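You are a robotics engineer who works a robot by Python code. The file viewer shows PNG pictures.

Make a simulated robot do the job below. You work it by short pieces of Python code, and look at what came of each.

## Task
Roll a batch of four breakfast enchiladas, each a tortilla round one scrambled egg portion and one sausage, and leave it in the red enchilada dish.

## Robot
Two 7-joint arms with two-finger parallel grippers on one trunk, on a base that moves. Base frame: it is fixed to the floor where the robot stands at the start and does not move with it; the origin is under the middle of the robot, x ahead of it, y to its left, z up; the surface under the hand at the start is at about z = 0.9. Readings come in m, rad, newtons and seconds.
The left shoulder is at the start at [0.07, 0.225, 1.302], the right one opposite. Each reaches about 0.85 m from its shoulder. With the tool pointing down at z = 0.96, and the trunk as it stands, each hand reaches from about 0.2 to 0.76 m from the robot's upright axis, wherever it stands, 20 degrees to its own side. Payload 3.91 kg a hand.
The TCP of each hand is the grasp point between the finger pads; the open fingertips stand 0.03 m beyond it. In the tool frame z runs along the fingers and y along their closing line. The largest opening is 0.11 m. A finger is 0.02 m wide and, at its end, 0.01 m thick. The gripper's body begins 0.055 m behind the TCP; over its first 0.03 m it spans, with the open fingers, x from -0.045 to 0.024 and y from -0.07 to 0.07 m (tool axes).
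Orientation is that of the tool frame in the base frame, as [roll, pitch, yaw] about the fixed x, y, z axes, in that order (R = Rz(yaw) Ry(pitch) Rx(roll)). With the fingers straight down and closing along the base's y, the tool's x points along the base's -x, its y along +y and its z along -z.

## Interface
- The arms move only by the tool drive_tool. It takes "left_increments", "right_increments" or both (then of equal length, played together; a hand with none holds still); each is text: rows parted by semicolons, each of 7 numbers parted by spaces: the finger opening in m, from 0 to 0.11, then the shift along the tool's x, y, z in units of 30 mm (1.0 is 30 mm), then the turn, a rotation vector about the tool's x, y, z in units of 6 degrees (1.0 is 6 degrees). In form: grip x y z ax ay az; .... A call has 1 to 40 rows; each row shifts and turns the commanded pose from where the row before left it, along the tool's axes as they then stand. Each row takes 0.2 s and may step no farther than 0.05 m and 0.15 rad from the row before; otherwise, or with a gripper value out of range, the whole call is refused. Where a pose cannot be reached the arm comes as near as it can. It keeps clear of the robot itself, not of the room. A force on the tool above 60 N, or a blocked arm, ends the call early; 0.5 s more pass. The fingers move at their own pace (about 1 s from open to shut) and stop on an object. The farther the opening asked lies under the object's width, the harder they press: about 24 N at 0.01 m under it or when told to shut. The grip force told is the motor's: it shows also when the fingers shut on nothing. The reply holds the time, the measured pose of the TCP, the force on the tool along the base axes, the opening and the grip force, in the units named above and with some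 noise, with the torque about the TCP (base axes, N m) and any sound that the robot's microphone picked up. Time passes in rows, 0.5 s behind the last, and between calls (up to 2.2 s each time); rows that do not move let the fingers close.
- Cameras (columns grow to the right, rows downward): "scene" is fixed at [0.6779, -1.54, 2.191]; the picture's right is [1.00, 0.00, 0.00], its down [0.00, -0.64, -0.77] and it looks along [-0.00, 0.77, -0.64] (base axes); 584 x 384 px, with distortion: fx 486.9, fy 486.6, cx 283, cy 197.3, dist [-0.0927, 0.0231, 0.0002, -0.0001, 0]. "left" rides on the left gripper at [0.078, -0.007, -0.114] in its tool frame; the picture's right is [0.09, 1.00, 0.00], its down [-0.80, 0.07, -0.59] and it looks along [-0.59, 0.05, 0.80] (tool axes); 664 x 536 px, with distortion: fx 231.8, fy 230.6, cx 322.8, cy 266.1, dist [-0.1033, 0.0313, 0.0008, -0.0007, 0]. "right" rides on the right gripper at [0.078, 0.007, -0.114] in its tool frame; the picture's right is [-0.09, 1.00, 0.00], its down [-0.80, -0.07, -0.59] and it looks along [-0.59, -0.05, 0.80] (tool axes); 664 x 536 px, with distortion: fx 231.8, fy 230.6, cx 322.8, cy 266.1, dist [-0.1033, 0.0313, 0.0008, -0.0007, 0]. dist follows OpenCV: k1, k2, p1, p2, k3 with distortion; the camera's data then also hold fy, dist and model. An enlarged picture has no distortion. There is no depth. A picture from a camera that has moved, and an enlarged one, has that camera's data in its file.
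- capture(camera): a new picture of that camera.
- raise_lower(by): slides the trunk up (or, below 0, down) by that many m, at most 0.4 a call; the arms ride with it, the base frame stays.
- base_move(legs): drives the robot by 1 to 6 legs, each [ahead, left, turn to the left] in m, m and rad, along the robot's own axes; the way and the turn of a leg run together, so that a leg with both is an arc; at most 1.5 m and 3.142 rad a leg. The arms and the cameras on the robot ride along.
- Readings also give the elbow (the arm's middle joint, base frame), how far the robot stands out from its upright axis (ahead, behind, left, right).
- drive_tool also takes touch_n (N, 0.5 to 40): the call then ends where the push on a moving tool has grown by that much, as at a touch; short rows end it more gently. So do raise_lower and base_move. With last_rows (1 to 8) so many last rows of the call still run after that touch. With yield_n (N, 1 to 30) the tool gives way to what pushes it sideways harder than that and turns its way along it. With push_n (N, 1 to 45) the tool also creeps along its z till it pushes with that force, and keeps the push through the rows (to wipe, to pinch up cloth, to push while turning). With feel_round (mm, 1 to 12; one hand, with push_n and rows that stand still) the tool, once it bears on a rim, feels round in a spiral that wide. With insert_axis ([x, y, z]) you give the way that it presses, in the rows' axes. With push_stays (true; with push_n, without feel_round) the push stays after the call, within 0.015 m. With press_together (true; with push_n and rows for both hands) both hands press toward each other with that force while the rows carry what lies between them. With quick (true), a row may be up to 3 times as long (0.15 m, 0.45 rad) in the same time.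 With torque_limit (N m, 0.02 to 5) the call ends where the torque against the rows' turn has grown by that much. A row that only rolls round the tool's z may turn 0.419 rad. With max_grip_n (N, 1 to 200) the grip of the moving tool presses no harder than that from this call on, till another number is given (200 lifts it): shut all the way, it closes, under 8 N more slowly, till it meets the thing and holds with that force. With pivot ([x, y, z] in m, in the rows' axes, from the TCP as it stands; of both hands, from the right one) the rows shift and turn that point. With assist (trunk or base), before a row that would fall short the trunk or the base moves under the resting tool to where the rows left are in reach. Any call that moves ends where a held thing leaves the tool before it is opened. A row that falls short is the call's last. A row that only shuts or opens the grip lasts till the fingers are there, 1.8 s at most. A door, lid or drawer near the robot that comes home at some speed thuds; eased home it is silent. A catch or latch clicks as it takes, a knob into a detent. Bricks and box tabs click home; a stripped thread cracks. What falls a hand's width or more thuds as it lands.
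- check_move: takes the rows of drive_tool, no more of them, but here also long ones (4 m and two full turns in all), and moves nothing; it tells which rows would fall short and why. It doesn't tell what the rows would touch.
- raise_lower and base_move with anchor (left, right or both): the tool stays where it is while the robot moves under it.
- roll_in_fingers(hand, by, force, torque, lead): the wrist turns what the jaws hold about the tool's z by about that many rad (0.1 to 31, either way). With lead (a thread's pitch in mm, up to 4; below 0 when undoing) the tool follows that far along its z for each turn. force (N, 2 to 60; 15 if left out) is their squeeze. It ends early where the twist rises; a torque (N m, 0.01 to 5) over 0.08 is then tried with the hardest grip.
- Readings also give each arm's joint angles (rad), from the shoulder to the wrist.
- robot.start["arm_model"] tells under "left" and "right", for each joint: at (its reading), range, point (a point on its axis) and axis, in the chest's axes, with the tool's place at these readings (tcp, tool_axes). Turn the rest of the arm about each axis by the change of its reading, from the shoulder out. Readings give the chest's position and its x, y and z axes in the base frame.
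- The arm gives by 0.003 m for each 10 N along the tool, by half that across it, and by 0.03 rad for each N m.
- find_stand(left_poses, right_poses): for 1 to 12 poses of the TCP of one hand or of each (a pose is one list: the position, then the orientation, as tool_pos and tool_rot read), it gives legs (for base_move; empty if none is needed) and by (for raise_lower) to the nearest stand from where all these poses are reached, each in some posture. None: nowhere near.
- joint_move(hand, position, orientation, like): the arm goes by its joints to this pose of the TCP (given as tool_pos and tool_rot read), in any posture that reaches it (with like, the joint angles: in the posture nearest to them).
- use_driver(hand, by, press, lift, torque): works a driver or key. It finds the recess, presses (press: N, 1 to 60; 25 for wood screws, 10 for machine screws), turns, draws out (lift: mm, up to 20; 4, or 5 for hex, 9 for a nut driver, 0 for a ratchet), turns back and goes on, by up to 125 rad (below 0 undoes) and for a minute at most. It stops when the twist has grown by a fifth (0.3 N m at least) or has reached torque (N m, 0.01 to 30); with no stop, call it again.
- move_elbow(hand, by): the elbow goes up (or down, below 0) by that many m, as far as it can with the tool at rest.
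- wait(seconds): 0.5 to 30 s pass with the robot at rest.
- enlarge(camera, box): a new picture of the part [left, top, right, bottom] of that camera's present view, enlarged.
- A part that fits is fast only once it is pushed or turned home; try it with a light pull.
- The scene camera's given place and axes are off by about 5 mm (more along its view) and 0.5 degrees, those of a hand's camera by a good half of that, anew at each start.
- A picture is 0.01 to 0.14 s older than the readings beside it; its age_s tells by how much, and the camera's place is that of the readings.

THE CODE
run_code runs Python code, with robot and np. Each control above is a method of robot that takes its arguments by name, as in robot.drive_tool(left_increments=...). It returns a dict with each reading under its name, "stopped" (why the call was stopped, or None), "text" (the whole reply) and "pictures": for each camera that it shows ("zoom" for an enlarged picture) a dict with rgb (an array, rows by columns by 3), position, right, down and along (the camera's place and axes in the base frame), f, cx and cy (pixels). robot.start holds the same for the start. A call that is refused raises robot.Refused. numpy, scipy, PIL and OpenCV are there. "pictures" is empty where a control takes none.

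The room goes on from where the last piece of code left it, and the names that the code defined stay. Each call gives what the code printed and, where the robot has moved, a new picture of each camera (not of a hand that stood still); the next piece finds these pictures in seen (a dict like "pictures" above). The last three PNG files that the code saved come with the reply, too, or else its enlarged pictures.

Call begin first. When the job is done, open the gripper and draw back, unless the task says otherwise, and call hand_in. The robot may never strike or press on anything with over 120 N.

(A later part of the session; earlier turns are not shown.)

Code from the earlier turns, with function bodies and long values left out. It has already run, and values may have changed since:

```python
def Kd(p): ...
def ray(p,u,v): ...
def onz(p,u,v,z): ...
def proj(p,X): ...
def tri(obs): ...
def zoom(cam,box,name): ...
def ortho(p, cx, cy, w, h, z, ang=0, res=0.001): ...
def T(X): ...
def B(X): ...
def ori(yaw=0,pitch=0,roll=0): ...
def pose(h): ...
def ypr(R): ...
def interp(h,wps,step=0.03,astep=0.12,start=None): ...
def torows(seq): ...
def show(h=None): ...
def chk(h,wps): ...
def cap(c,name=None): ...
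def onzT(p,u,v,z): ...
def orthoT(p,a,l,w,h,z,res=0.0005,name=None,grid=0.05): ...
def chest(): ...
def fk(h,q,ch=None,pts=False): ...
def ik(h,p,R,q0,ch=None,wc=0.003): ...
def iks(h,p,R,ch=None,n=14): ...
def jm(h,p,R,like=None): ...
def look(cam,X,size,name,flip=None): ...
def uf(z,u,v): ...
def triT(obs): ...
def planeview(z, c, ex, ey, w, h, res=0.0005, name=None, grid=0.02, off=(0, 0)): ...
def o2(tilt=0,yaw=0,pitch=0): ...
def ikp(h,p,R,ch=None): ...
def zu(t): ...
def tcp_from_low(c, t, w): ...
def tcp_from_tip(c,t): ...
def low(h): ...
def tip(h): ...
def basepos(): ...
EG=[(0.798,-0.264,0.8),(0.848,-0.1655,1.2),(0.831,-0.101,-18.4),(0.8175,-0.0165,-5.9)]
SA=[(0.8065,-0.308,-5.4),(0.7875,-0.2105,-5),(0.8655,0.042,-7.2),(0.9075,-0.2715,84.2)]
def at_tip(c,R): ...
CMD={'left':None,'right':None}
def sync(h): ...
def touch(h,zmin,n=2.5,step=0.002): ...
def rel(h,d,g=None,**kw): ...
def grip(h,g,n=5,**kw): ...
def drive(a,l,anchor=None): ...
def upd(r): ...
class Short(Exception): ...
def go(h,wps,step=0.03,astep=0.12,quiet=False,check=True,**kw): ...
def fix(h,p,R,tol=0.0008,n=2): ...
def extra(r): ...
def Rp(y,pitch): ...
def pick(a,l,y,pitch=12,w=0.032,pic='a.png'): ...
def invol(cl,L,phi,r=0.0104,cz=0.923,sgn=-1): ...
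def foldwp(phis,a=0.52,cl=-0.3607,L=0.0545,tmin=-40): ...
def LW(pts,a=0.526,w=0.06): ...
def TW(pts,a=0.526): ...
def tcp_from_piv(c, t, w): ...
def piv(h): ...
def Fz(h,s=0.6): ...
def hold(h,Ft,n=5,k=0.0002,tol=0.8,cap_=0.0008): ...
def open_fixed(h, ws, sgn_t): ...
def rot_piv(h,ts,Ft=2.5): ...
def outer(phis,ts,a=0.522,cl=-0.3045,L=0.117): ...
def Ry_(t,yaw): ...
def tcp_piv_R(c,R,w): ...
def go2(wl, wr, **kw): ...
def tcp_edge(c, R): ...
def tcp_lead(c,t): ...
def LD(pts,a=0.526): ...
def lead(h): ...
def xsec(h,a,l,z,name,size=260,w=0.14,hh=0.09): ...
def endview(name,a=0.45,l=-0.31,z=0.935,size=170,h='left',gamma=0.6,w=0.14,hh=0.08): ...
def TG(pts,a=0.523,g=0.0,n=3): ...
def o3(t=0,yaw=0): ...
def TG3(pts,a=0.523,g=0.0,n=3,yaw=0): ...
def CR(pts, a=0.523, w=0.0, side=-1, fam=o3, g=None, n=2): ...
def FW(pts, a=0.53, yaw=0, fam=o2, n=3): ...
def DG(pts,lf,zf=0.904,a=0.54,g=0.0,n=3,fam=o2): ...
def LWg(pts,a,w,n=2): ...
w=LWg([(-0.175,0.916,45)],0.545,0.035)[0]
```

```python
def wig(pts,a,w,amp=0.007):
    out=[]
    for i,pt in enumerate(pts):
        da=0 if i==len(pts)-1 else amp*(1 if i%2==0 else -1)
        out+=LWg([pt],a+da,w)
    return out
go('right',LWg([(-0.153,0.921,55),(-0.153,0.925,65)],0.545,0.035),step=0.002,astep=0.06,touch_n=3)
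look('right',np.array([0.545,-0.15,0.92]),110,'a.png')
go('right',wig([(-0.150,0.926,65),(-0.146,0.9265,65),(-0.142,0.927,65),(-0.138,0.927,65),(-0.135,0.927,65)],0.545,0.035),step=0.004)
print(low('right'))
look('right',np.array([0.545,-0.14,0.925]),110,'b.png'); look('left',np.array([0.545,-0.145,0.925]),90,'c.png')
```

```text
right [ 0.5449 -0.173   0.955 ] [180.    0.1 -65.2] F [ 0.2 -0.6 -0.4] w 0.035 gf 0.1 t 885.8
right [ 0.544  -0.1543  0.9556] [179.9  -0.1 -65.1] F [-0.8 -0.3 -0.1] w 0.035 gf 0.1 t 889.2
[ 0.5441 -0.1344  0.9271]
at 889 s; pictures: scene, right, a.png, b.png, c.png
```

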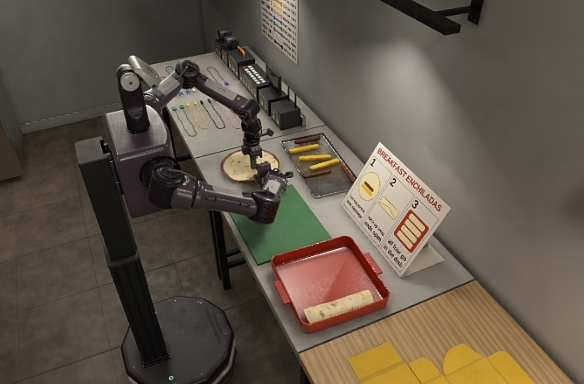

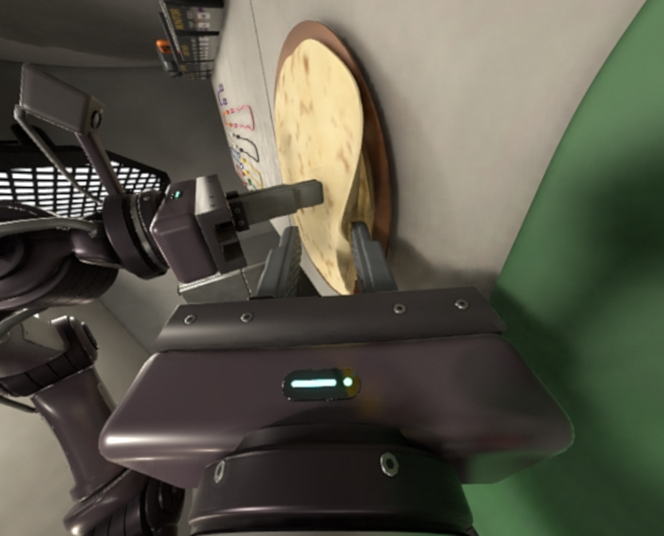

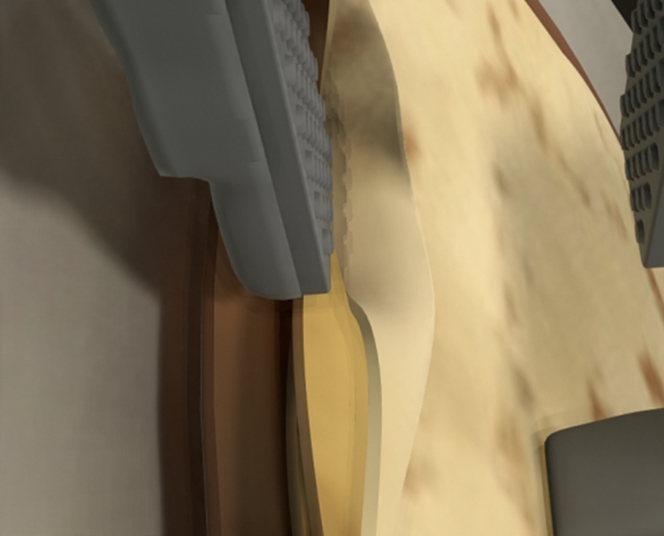

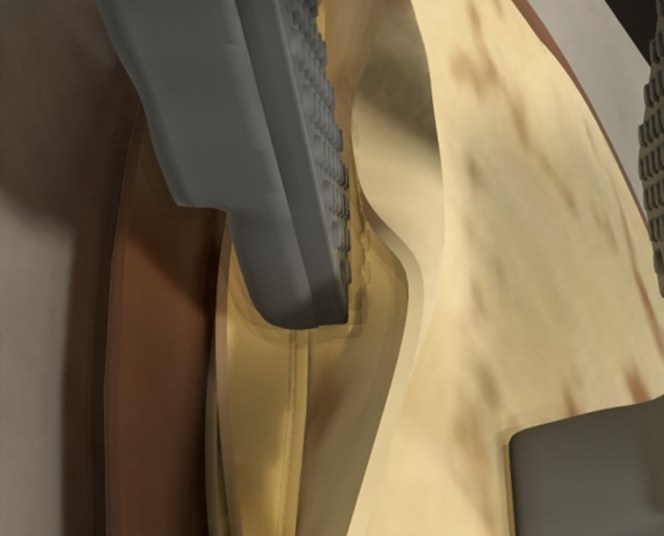

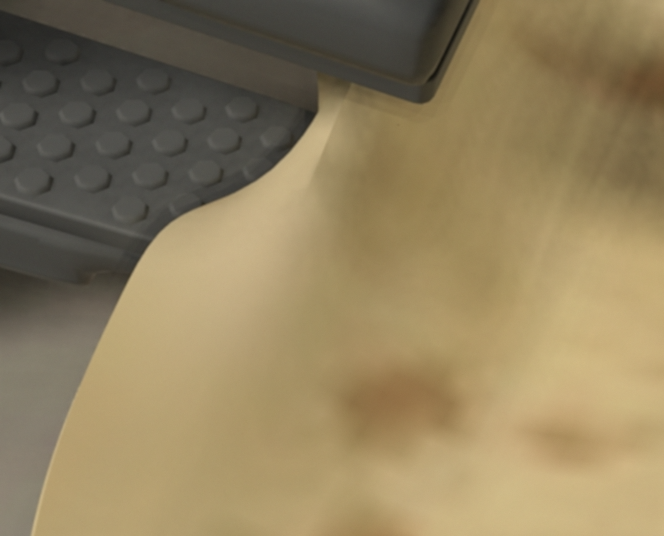

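```python
go('right',wig([(-0.135,0.927,65),(-0.134,0.927,65),(-0.134,0.927,65),(-0.133,0.927,65),(-0.133,0.927,65)],0.545,0.035,amp=0.009),step=0.006)
look('right',np.array([0.545,-0.14,0.925]),110,'a.png')
ws=[]
for w_ in [0.028,0.021,0.014,0.008]: ws+=LWg([(-0.133,0.927,65)],0.545,w_,n=3)
go('right',ws,step=0.004)
look('right',np.array([0.545,-0.14,0.925]),110,'b.png'); look('left',np.array([0.545,-0.145,0.925]),90,'c.png')
```

```text
right [ 0.5428 -0.1542  0.9541] [179.9  -0.1 -65.1] F [-0.2 -0.4  0.9] w 0.035 gf 0.0 t 892.9
right [ 0.5448 -0.1599  0.9422] [179.9  -0.1 -65. ] F [0.2 0.6 0. ] w 0.0081 gf 0.0 t 896.3
at 897 s; pictures: scene, right, a.png, b.png, c.png
```

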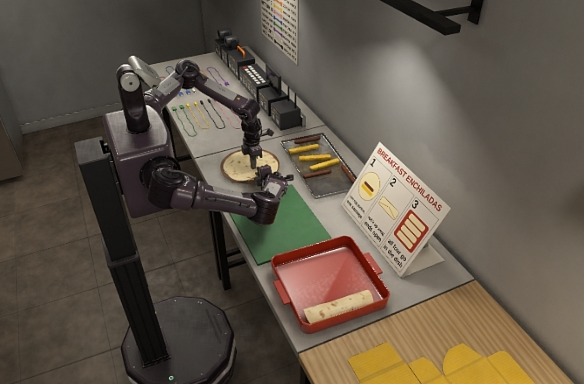

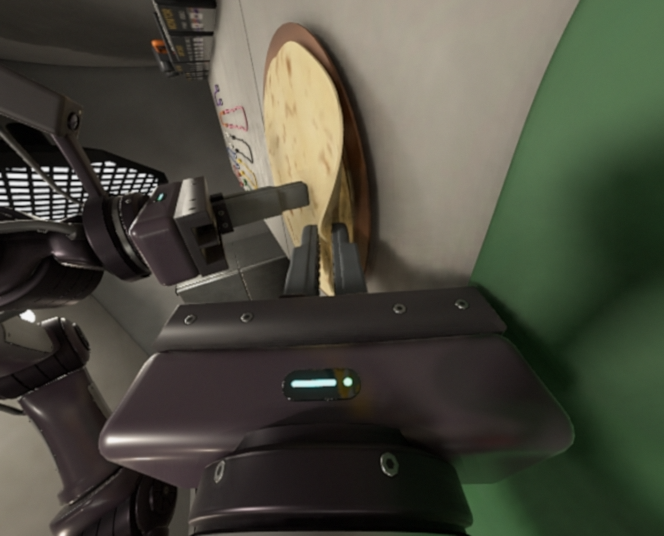

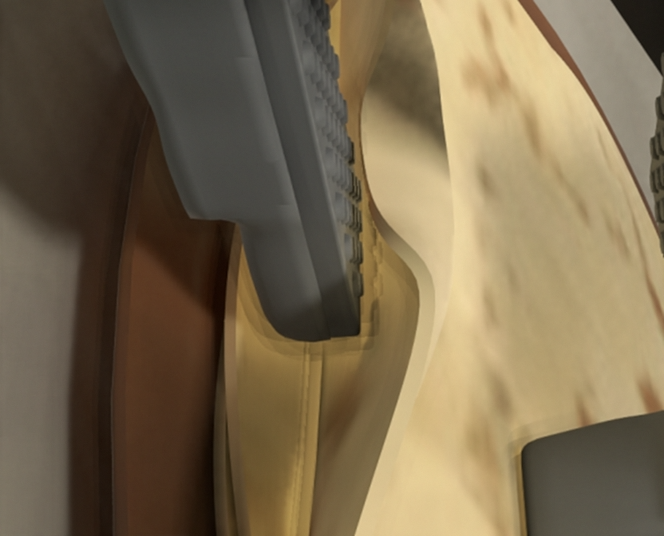

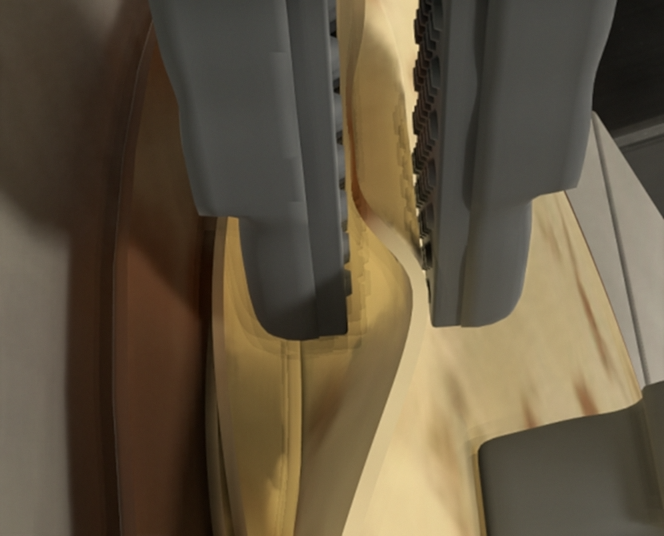

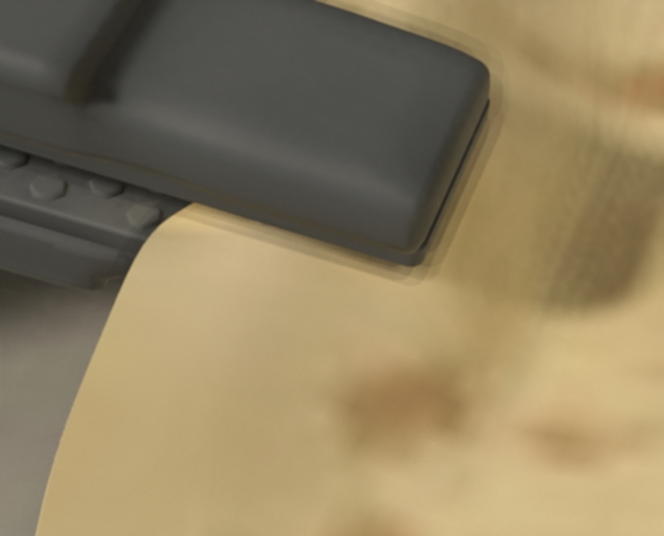

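```python
w=LWg([(-0.133,0.927,65)],0.545,0.002)[0]
go('right',[(w[0],w[1],0.004,3)])
grip('right',0.0,n=7,max_grip_n=10)
CMD['left']=None
go('left',[(np.array([0.555,-0.06,0.97]),o2(0),0.0,2),(np.array([0.55,-0.06,1.06]),o2(0),0.0,2)])
def TGa(pts,g=0.0,n=2,fam=o2): return [(tcp_from_tip(np.array([a,l,z]),t),fam(t),g,n) for a,l,z,t in pts]
go('right',TGa([(0.545,-0.145,0.945,60),(0.54,-0.20,0.965,60),(0.53,-0.29,0.96,60)]),step=0.008)
pc=cap('left'); orthoT(pc,0.53,-0.15,0.40,0.30,0.914,res=0.0006,name='a.png',grid=0.05)
```

```text
right [ 0.5459 -0.1595  0.94  ] [179.9  -0.  -64.9] F [-1.6 -1.4 -0.2] w 0.0042 gf 0.4 t 898.0
right [ 0.5436 -0.1608  0.9406] [179.9  -0.1 -65.3] F [-0.5 -1.   0.3] w 0.0017 gf 9.9 t 900.1
left [ 0.5497 -0.0607  1.0612] [180.   -0.   -0.2] F [-0.3 -0.5  1. ] w 0.0003 gf 19.1 t 902.5
right [ 0.5304 -0.3166  0.9742] [179.9  -0.3 -60.1] F [ 0.4 -0.2  1. ] w 0.0017 gf 9.8 t 907.6
at 908 s; pictures: scene, right, left, a.png
```

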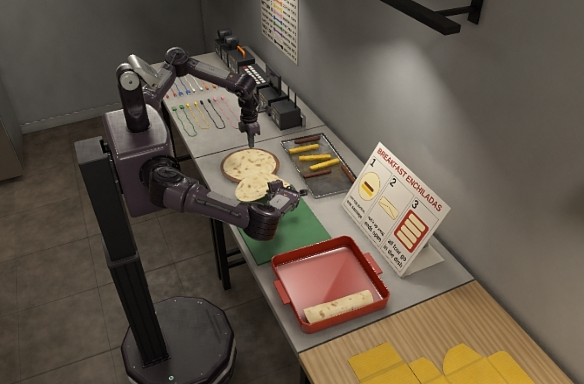

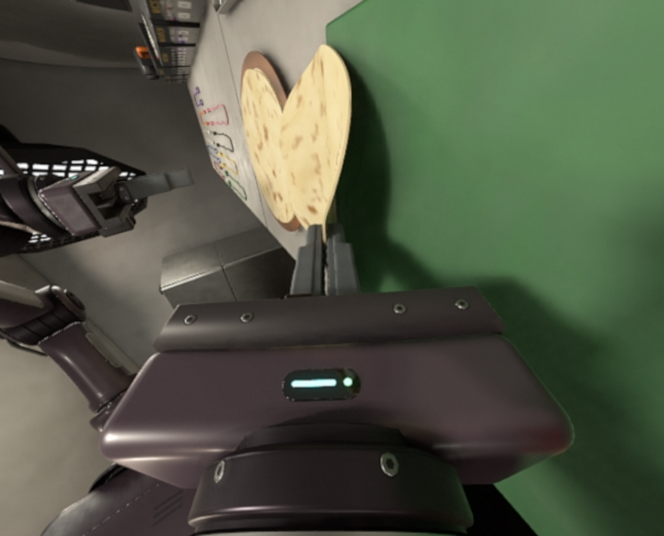

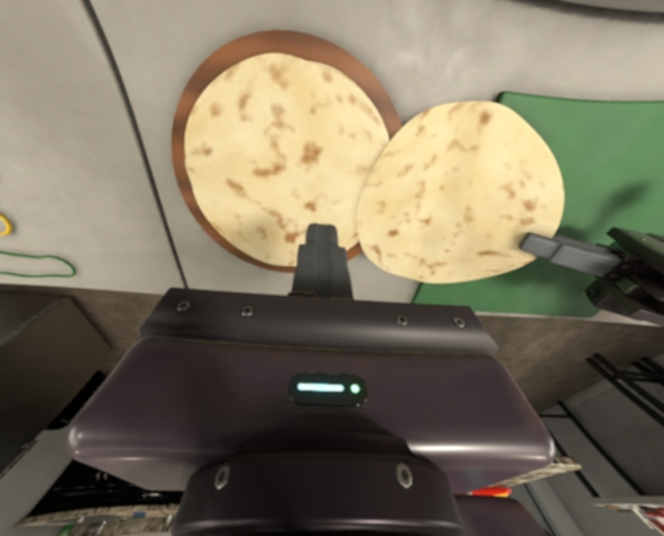

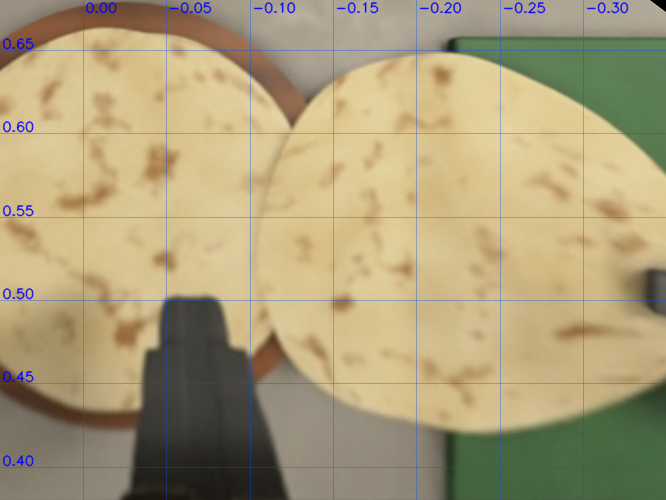

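```python
go('right',TGa([(0.52,-0.36,0.945,56),(0.52,-0.405,0.928,52)]),step=0.006)
go('left',[(np.array([0.52,-0.23,1.07]),o2(0),0.04,2)])
pc=cap('left'); orthoT(pc,0.53,-0.29,0.28,0.28,0.913,res=0.0004,name='a.png',grid=0.02)
```

```text
right [ 0.5208 -0.4292  0.9458] [-179.9   -0.   -52.2] F [-0.1  0.2 -0.3] w 0.0017 gf 9.5 t 912.9
left [ 0.5175 -0.2322  1.0695] [180.    0.1  -0.3] F [-0.1 -0.7 -1. ] w 0.0402 gf 0.1 t 915.1
at 915 s; pictures: scene, right, left, a.png
```

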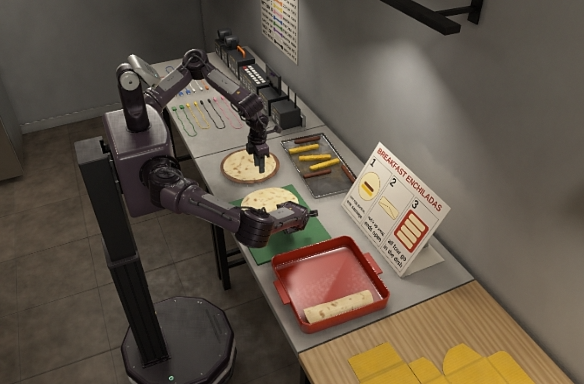

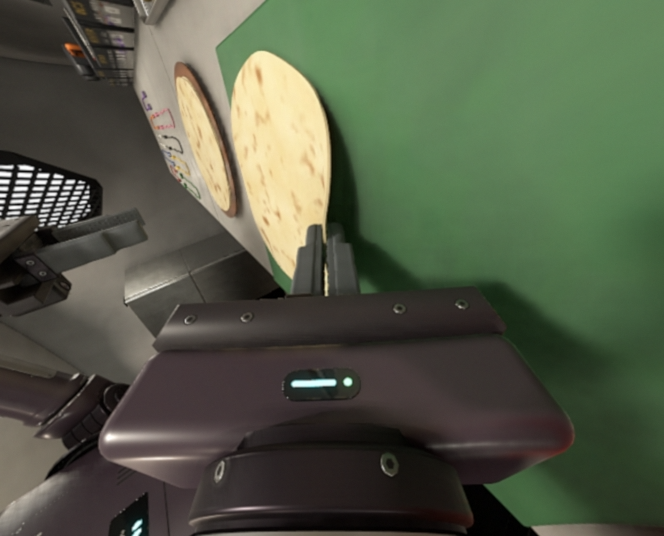

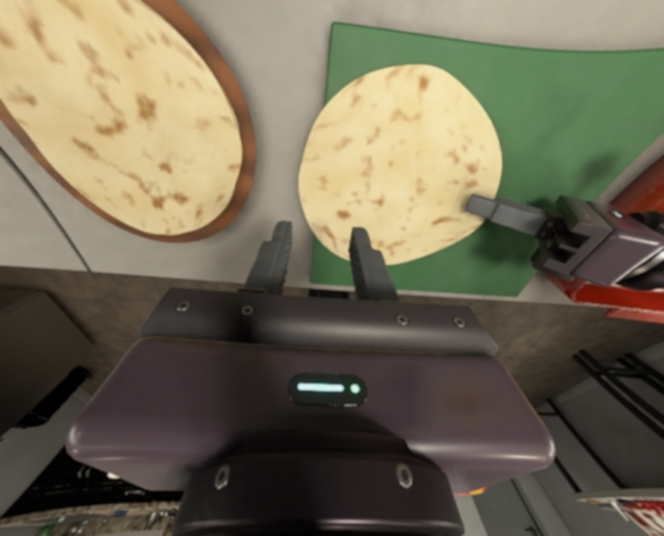

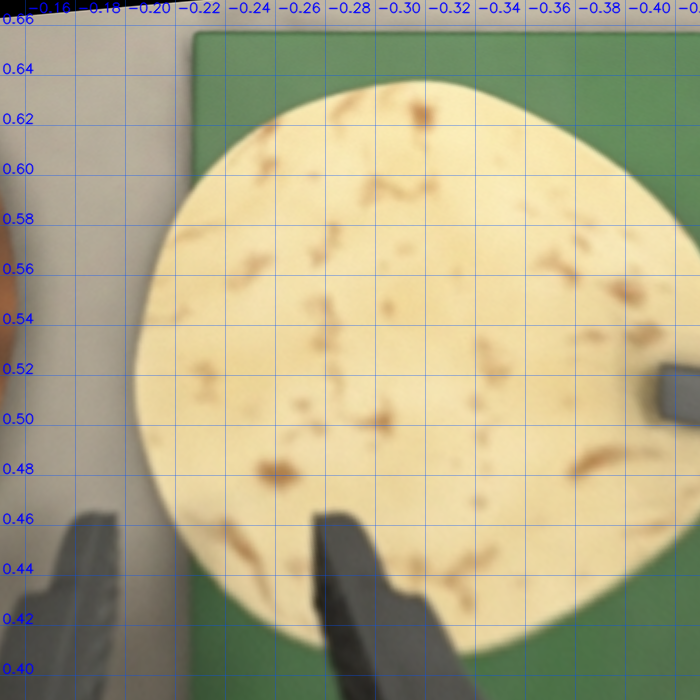

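```python
go('right',TGa([(0.52,-0.408,0.928,52)]),step=0.003)
drive(0.18,-0.27,anchor='right')
print(EG,SA)
RP=pick(*EG[1],pitch=12,w=0.038)
```

```text
right [ 0.52   -0.4328  0.9444] [179.9  -0.1 -52.4] F [-0.2  0.5  0.1] w 0.0017 gf 9.2 t 915.7
None [] (array([ 0.1757, -0.2702]), 0.0040000000000000036)
left [ 0.6566 -0.1984  1.0683] [180.    0.1  -0.3] F [-0.6  0.5 -0.5] w 0.0402 gf 0.0 t 919.6
right [ 0.5184 -0.4331  0.9433] [179.9  -0.1 -52.4] F [-0.4  0.6  0. ] w 0.0017 gf 9.9 t 919.6
[(0.798, -0.264, 0.8), (0.848, -0.1655, 1.2), (0.831, -0.101, -18.4), (0.8175, -0.0165, -5.9)] [(0.8065, -0.308, -5.4), (0.7875, -0.2105, -5), (0.8655, 0.042, -7.2), (0.9075, -0.2715, 84.2)]
left [ 0.8419 -0.1659  0.9592] [-178.8  -12.3    0.1] F [-0.4  0.1 -0.8] w 0.038 gf 0.1 t 923.7
[1.672, 0.105, -2.203, 0.908, -0.974, 0.279, -0.625]
at 924 s; pictures: scene, right, left, a.png
```

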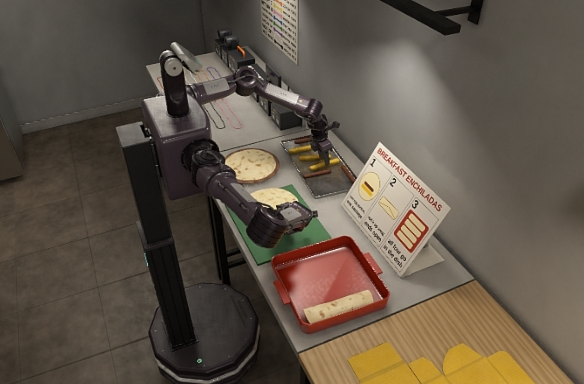

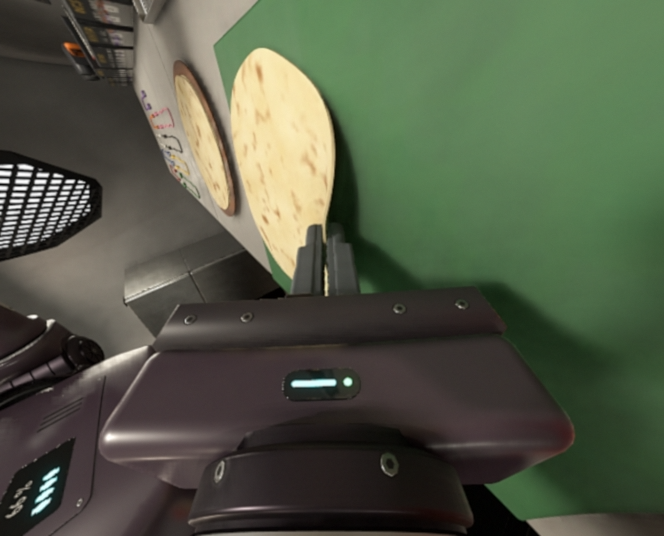

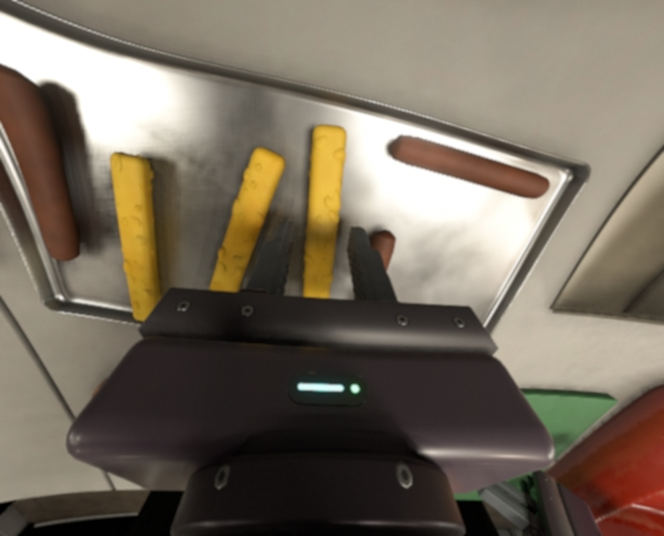

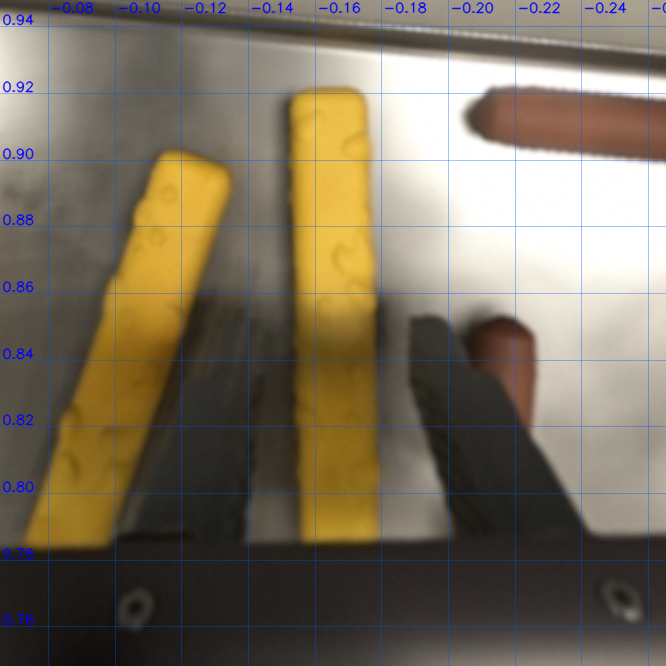

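```python
def take(a,l,Rg,w,z=0.907,f=4.5):
    go('left',[(at_tip(np.array([a,l,z+0.008]),Rg),Rg,w,2),(at_tip(np.array([a,l,z]),Rg),Rg,w,3)],step=0.005,touch_n=4)
    grip('left',0.0,n=12,max_grip_n=f)
    zt=tip('left')[2]; print('tip',tip('left'))
    CMD['left']=None
    pp,RR=pose('left')
    go('left',[(pp+np.array([0,0,0.015]),Rg,0.0,3),(pp+np.array([-0.01,0,0.06]),Rg,0.0,3)],step=0.012)
    return zt
zt=take(0.848,-0.166,RP,0.038)
Rq=Rp(0,12)
go('left',[(at_tip(np.array([0.70,-0.24,0.975]),Rq),Rq,0.0,2),(at_tip(np.array([0.523,-0.286,0.96]),Rq),Rq,0.0,2),(at_tip(np.array([0.523,-0.286,0.93]),Rq),Rq,0.0,2)],step=0.02)
fix('left',at_tip(np.array([0.523,-0.286,0.93]),Rq),Rq)
pc=cap('left'); orthoT(pc,0.55,-0.29,0.20,0.22,0.925,res=0.0004,name='a.png',grid=0.02)
```

```text
left [ 0.8421 -0.1663  0.9375] [-178.8  -12.3    0.1] F [ 0.9 -0.1  0.3] w 0.038 gf 0.1 t 925.4
left [ 0.8417 -0.166   0.938 ] [-178.7  -12.    -0.2] F [ 0.5 -0.2  0.5] w 0.0267 gf 4.2 t 929.6
tip [ 0.848  -0.1657  0.9087]
left [ 0.8305 -0.1664  0.9978] [-179.   -12.     0.1] F [-0.7 -0.7 -0.7] w 0.0267 gf 4.3 t 932.1
left [ 0.5171 -0.2842  0.9579] [179.9 -12.2   0.1] F [ 0.1 -0.1 -1.7] w 0.0267 gf 4.3 t 937.1
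at 941 s; pictures: scene, left, a.png
```

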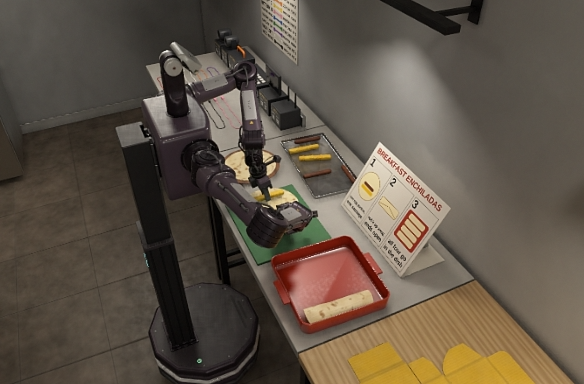

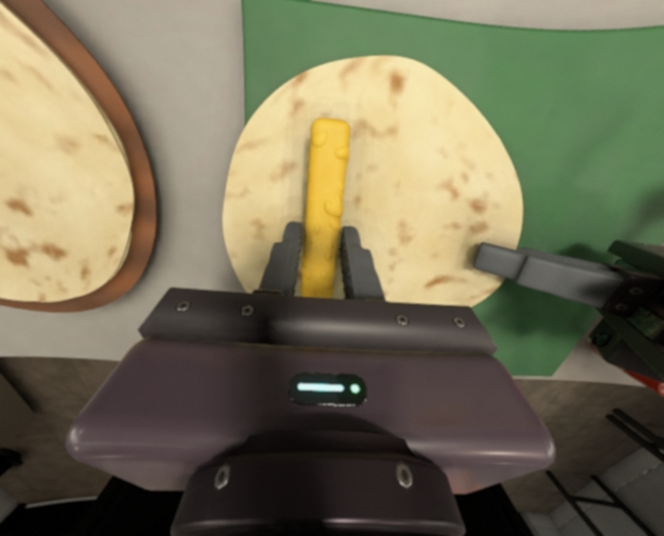

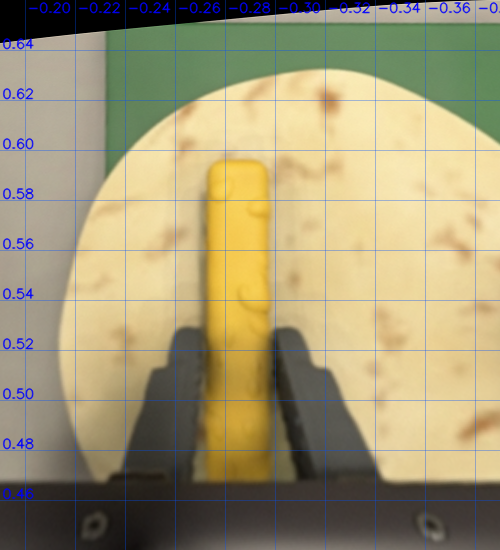

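```python
def put(a,l,Rg,zt,wopen):
    go('left',[(at_tip(np.array([a,l,zt+0.0108]),Rg),Rg,0.0,3)],step=0.003,touch_n=3)
    pp,RR=pose('left'); CMD['left']=None
    go('left',[(pp,Rg,wopen,5)],max_grip_n=200)
    go('left',[(pp+np.array([0,0,0.06]),Rg,wopen,3)],step=0.012)
put(0.523,-0.286,Rq,zt,0.036)
RP=pick(*SA[1],pitch=12,w=0.032)
```

```text
left [ 0.5166 -0.2855  0.9498] [179.8 -11.8  -0.1] F [ 0.3 -0.1 -1.4] w 0.0267 gf 4.3 t 941.8
left [ 0.5147 -0.285   0.9496] [-179.7  -12.    -0.1] F [-0.3  0.   0.6] w 0.0359 gf 0.1 t 943.6
left [ 0.515  -0.2853  1.0091] [-179.7  -12.    -0.1] F [ 0.8 -1.   1.1] w 0.0359 gf 0.0 t 945.1
left [ 0.7824 -0.2087  0.9595] [175.  -12.   -0.1] F [-0.2 -0.  -0.1] w 0.0316 gf 0.0 t 950.5
[1.735, 0.159, -2.166, 1.23, -0.963, 0.152, -0.527]
at 951 s; pictures: scene, left, a.png
```

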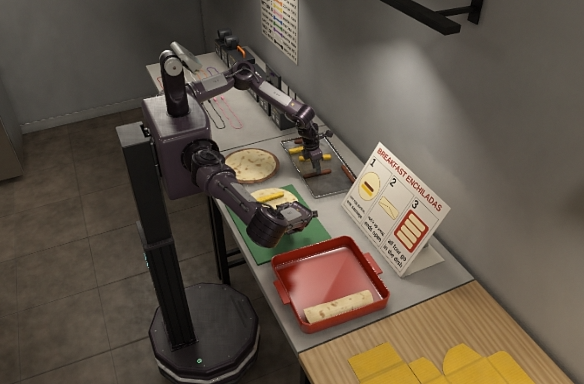

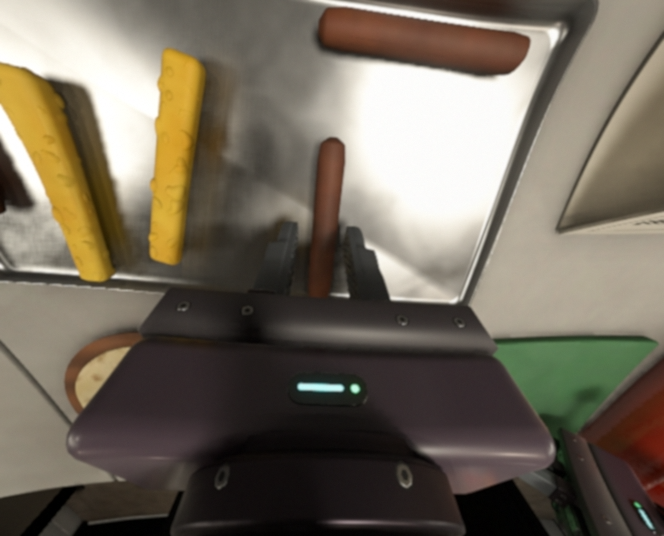

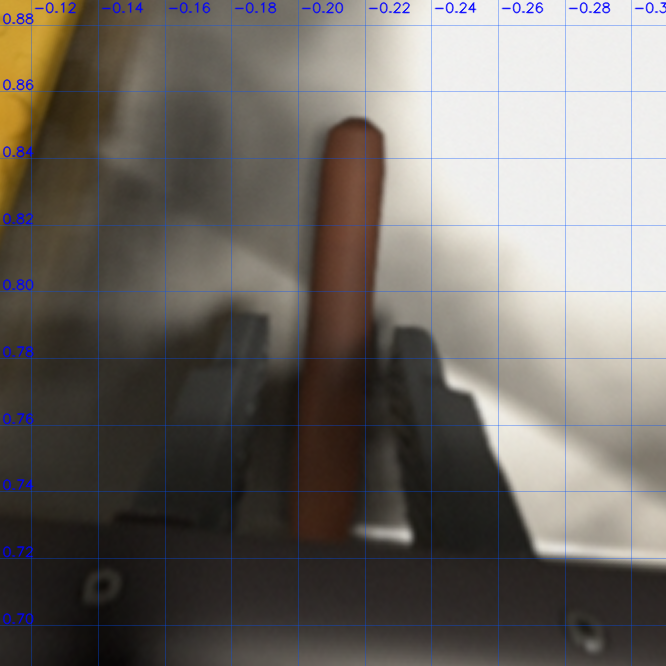

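```python
zt=take(0.788,-0.2125,RP,0.032,z=0.906)
go('left',[(at_tip(np.array([0.68,-0.26,0.975]),Rq),Rq,0.0,2),(at_tip(np.array([0.523,-0.325,0.965]),Rq),Rq,0.0,2),(at_tip(np.array([0.523,-0.325,0.94]),Rq),Rq,0.0,2)],step=0.02)
fix('left',at_tip(np.array([0.523,-0.325,0.94]),Rq),Rq)
pc=cap('left'); orthoT(pc,0.55,-0.30,0.20,0.22,0.93,res=0.0004,name='a.png',grid=0.02)
```

```text
left [ 0.7839 -0.2106  0.9349] [175.  -12.   -0.1] F [-0.3  0.3  0.1] w 0.0316 gf 0.0 t 952.5
left [ 0.7834 -0.2106  0.9356] [174.6 -11.7   0. ] F [-0.2  0.5  1.2] w 0.0188 gf 4.9 t 956.6
tip [ 0.7895 -0.2112  0.9062]
left [ 0.7736 -0.2108  0.9953] [175.1 -12.1   0.2] F [-0.6 -0.8  0.2] w 0.0188 gf 5.7 t 959.0
left [ 0.5162 -0.325   0.9682] [179.9 -12.2  -0. ] F [0.6 0.3 0.1] w 0.0188 gf 5.2 t 962.9
at 965 s; pictures: scene, left, a.png
```

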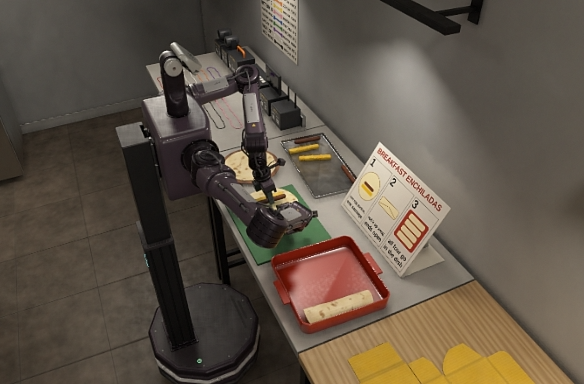

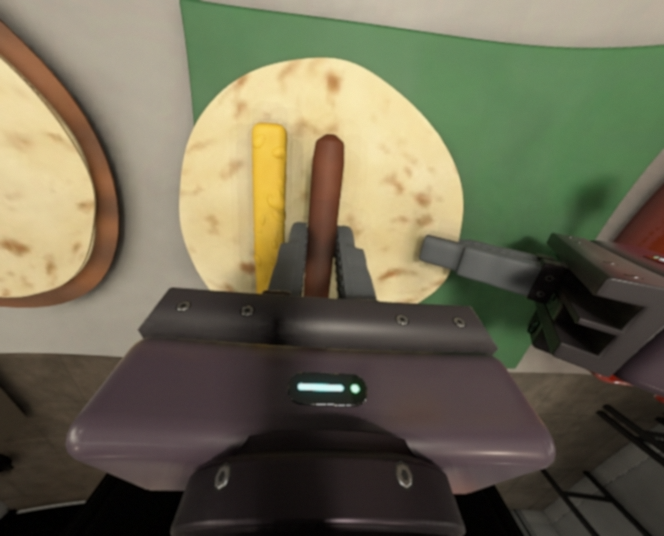

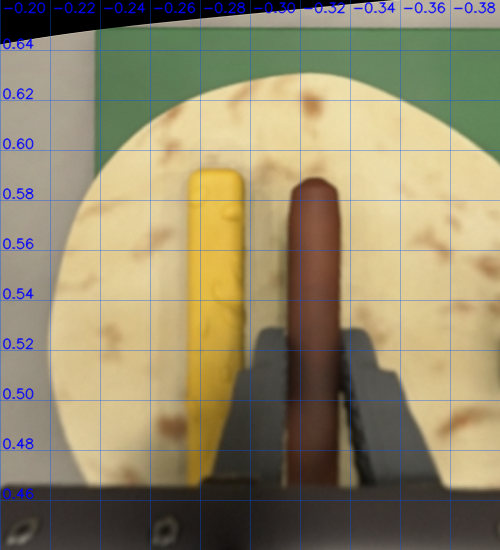

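```python
put(0.523,-0.325,Rq,zt,0.025)
go('left',[(np.array([0.526,-0.20,1.03]),o2(0),0.06,3)])
pc=cap('left'); orthoT(pc,0.53,-0.28,0.22,0.26,0.914,res=0.0004,name='a.png',grid=0.02)
drive(0.11,-0.41,anchor='both')
go('left',[(np.array([0.526,-0.16,1.01]),o2(-35),0.06,3)]+LWg([(-0.192,0.93,-40),(-0.195,0.914,-40)],0.523,0.06),step=0.02)
w=LWg([(-0.195,0.914,-40)],0.523,0.06)[0]; fix('left',w[0],w[1])
touch('left',w[0][2]-0.013,n=2,step=0.001)
print(low('left'))
look('left',np.array([0.523,-0.207,0.91]),110,'b.png')
```

```text
left [ 0.5164 -0.3265  0.9455] [179.9 -11.9   0.3] F [-0.2 -0.1 -0.6] w 0.0188 gf 4.5 t 967.1
left [ 0.5164 -0.3249  0.9475] [179.9 -11.7   0.2] F [-0.2 -0.2 -0.1] w 0.025 gf 0.0 t 968.8
left [ 0.5178 -0.3244  1.0071] [179.9 -11.7   0.2] F [0.7 0.9 0.5] w 0.025 gf 0.0 t 970.3
left [ 0.527  -0.1996  1.0312] [179.9  -0.2   0.1] F [-0.7 -0.3  0.4] w 0.0598 gf 0.1 t 972.4
None [] (array([ 0.1111, -0.409 ]), 0.006000000000000005)
left [ 0.5272 -0.1992  1.0296] [-179.9   -0.2    0.2] F [0.2 0.2 0.4] w 0.0598 gf 0.0 t 976.2
right [ 0.5184 -0.4325  0.9447] [-179.9   -0.   -52.3] F [ 0.  -0.2  1. ] w 0.0017 gf 9.8 t 976.2
left [ 0.5228 -0.1977  0.9557] [179.8   0.1  39.7] F [-0.1  0.  -0.1] w 0.0598 gf 0.0 t 979.3
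touch: stopped in row 11  []
left [ 0.5234 -0.1994  0.9487] [-179.8   -0.3   40. ] F [ 1.  -0.1  1.7] w 0.0597 gf 0.2 t 986.1
[ 0.5237 -0.1958  0.9065]
at 986 s; pictures: scene, left, a.png, b.png
```

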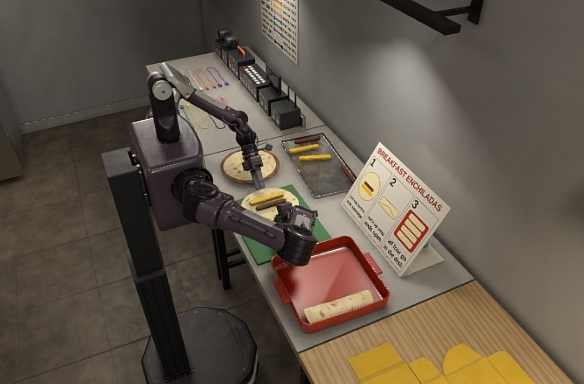

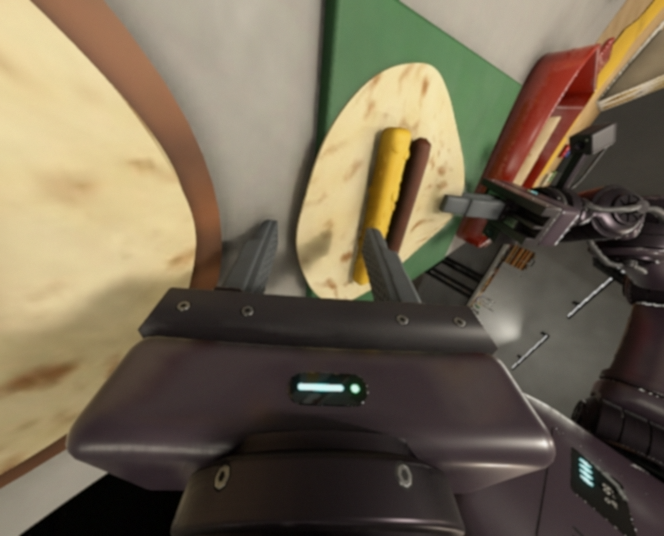

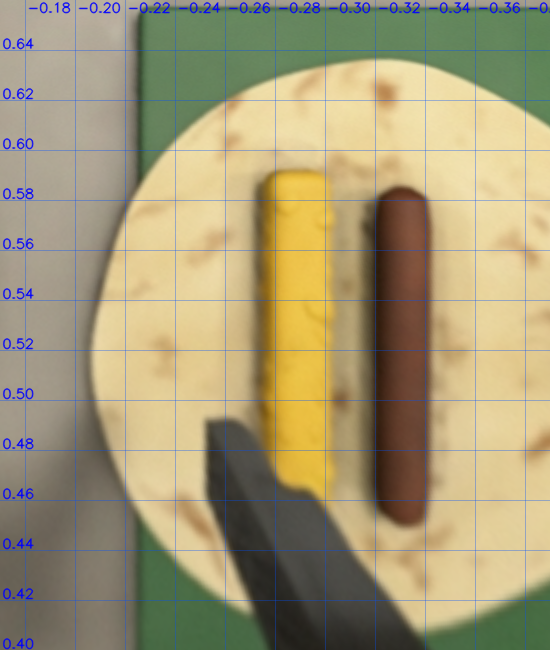

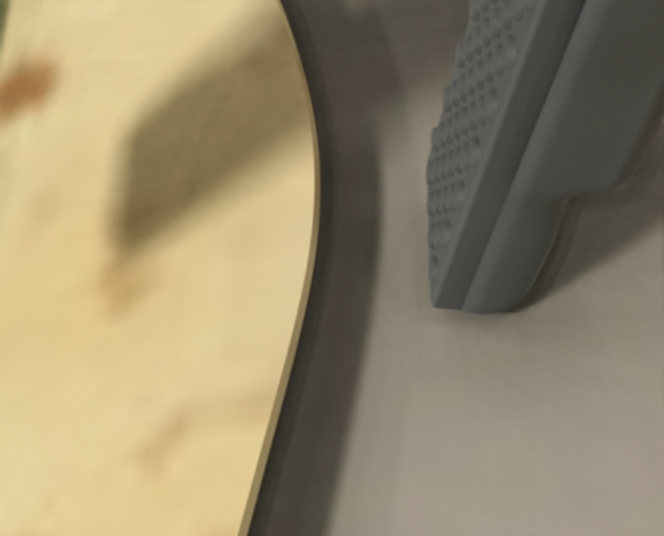

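```python
CMD['left']=None
z0=0.9073; A=0.52
go('left',LWg([(-0.200,z0,-40),(-0.210,z0,-40),(-0.213,z0+0.003,-42),(-0.215,0.915,-48),(-0.217,0.922,-55)],A,0.06),step=0.002,astep=0.05,touch_n=3)
look('left',np.array([A,-0.215,0.92]),110,'a.png')
go('left',LWg([(-0.221,0.930,-58),(-0.226,0.935,-58)],A,0.06),step=0.002,astep=0.05,touch_n=3)
look('left',np.array([A,-0.225,0.93]),110,'b.png'); look('right',np.array([A,-0.225,0.93]),90,'c.png')
```

```text
left [ 0.5203 -0.2088  0.9629] [-179.9    0.1   54.8] F [ 0.  -0.7 -0.6] w 0.0597 gf 0.1 t 990.5
left [ 0.5189 -0.2171  0.977 ] [179.9   0.4  57.7] F [0.2 0.  0.4] w 0.0597 gf 0.0 t 992.4
at 992 s; pictures: scene, left, a.png, b.png, c.png
```

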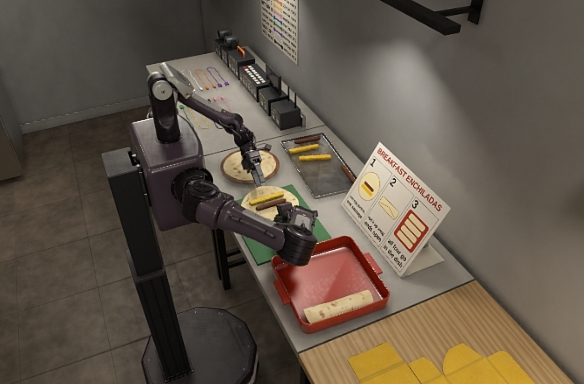

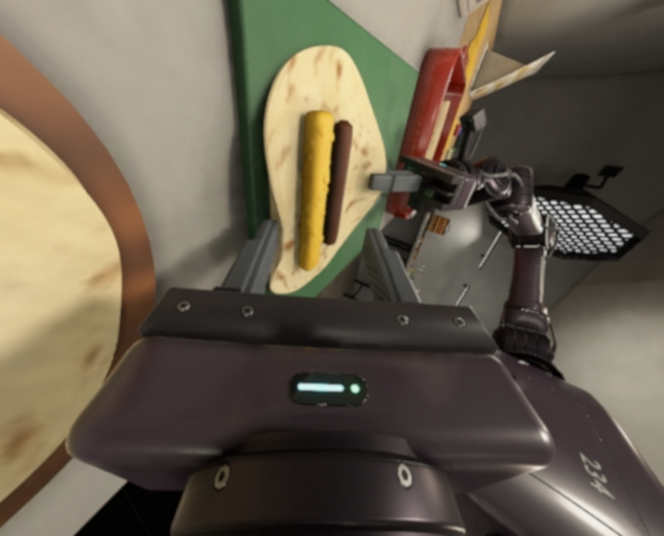

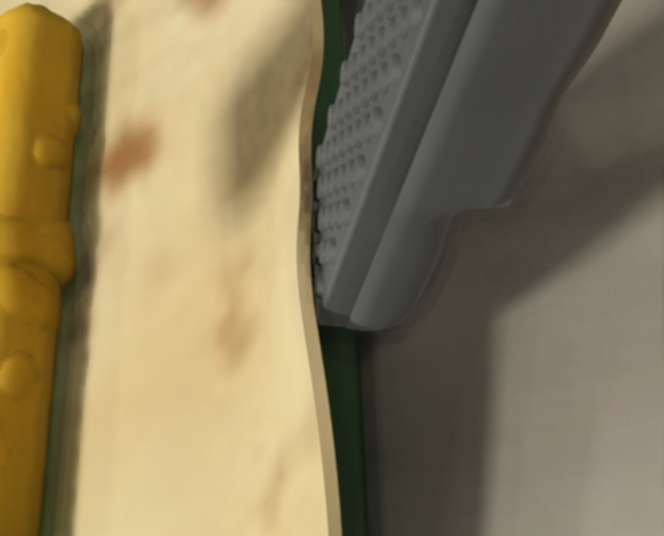

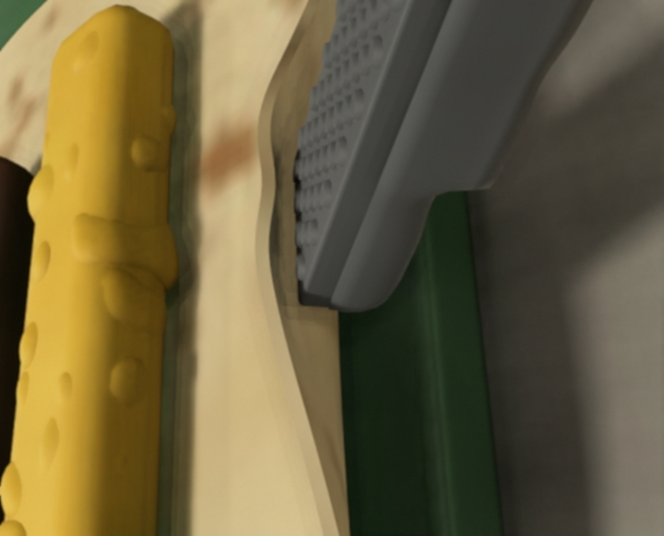

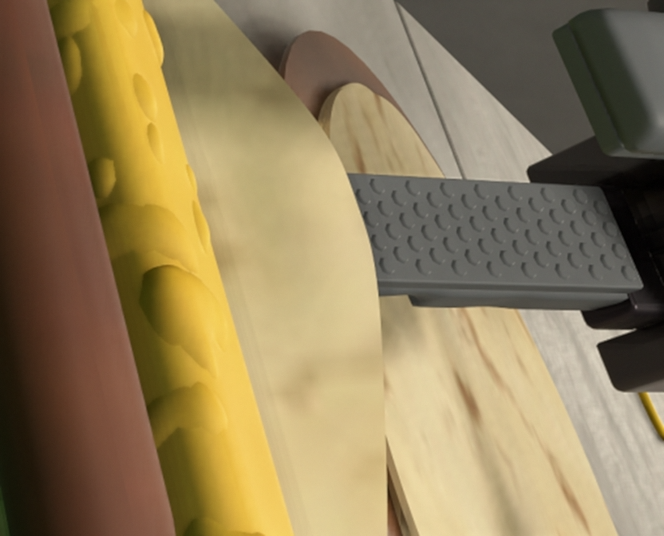

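```python
go('left',wig([(-0.230,0.9345,-59),(-0.234,0.934,-60),(-0.238,0.9335,-60),(-0.241,0.933,-60),(-0.242,0.933,-60)],A,0.06,amp=0.006),step=0.004)
look('left',np.array([A,-0.235,0.93]),110,'a.png'); look('right',np.array([A,-0.235,0.935]),90,'b.png')
ws=LWg([(-0.241,0.9335,-52),(-0.240,0.934,-45)],A,0.06)
for w_ in [0.05,0.04,0.03,0.02,0.012]: ws+=LWg([(-0.240,0.934,-45)],A,w_,n=3)
go('left',ws,step=0.005,astep=0.06)
look('left',np.array([A,-0.235,0.935]),110,'c.png')
```

```text
left [ 0.5201 -0.2303  0.9735] [179.7   0.3  59.4] F [-1.   0.5 -0.2] w 0.0597 gf 0.1 t 995.9
left [ 0.5202 -0.2222  0.958 ] [179.9   0.5  44.7] F [-0.3 -0.4 -0.4] w 0.0118 gf 0.0 t 1001.0
at 1001 s; pictures: scene, left, a.png, b.png, c.png
```

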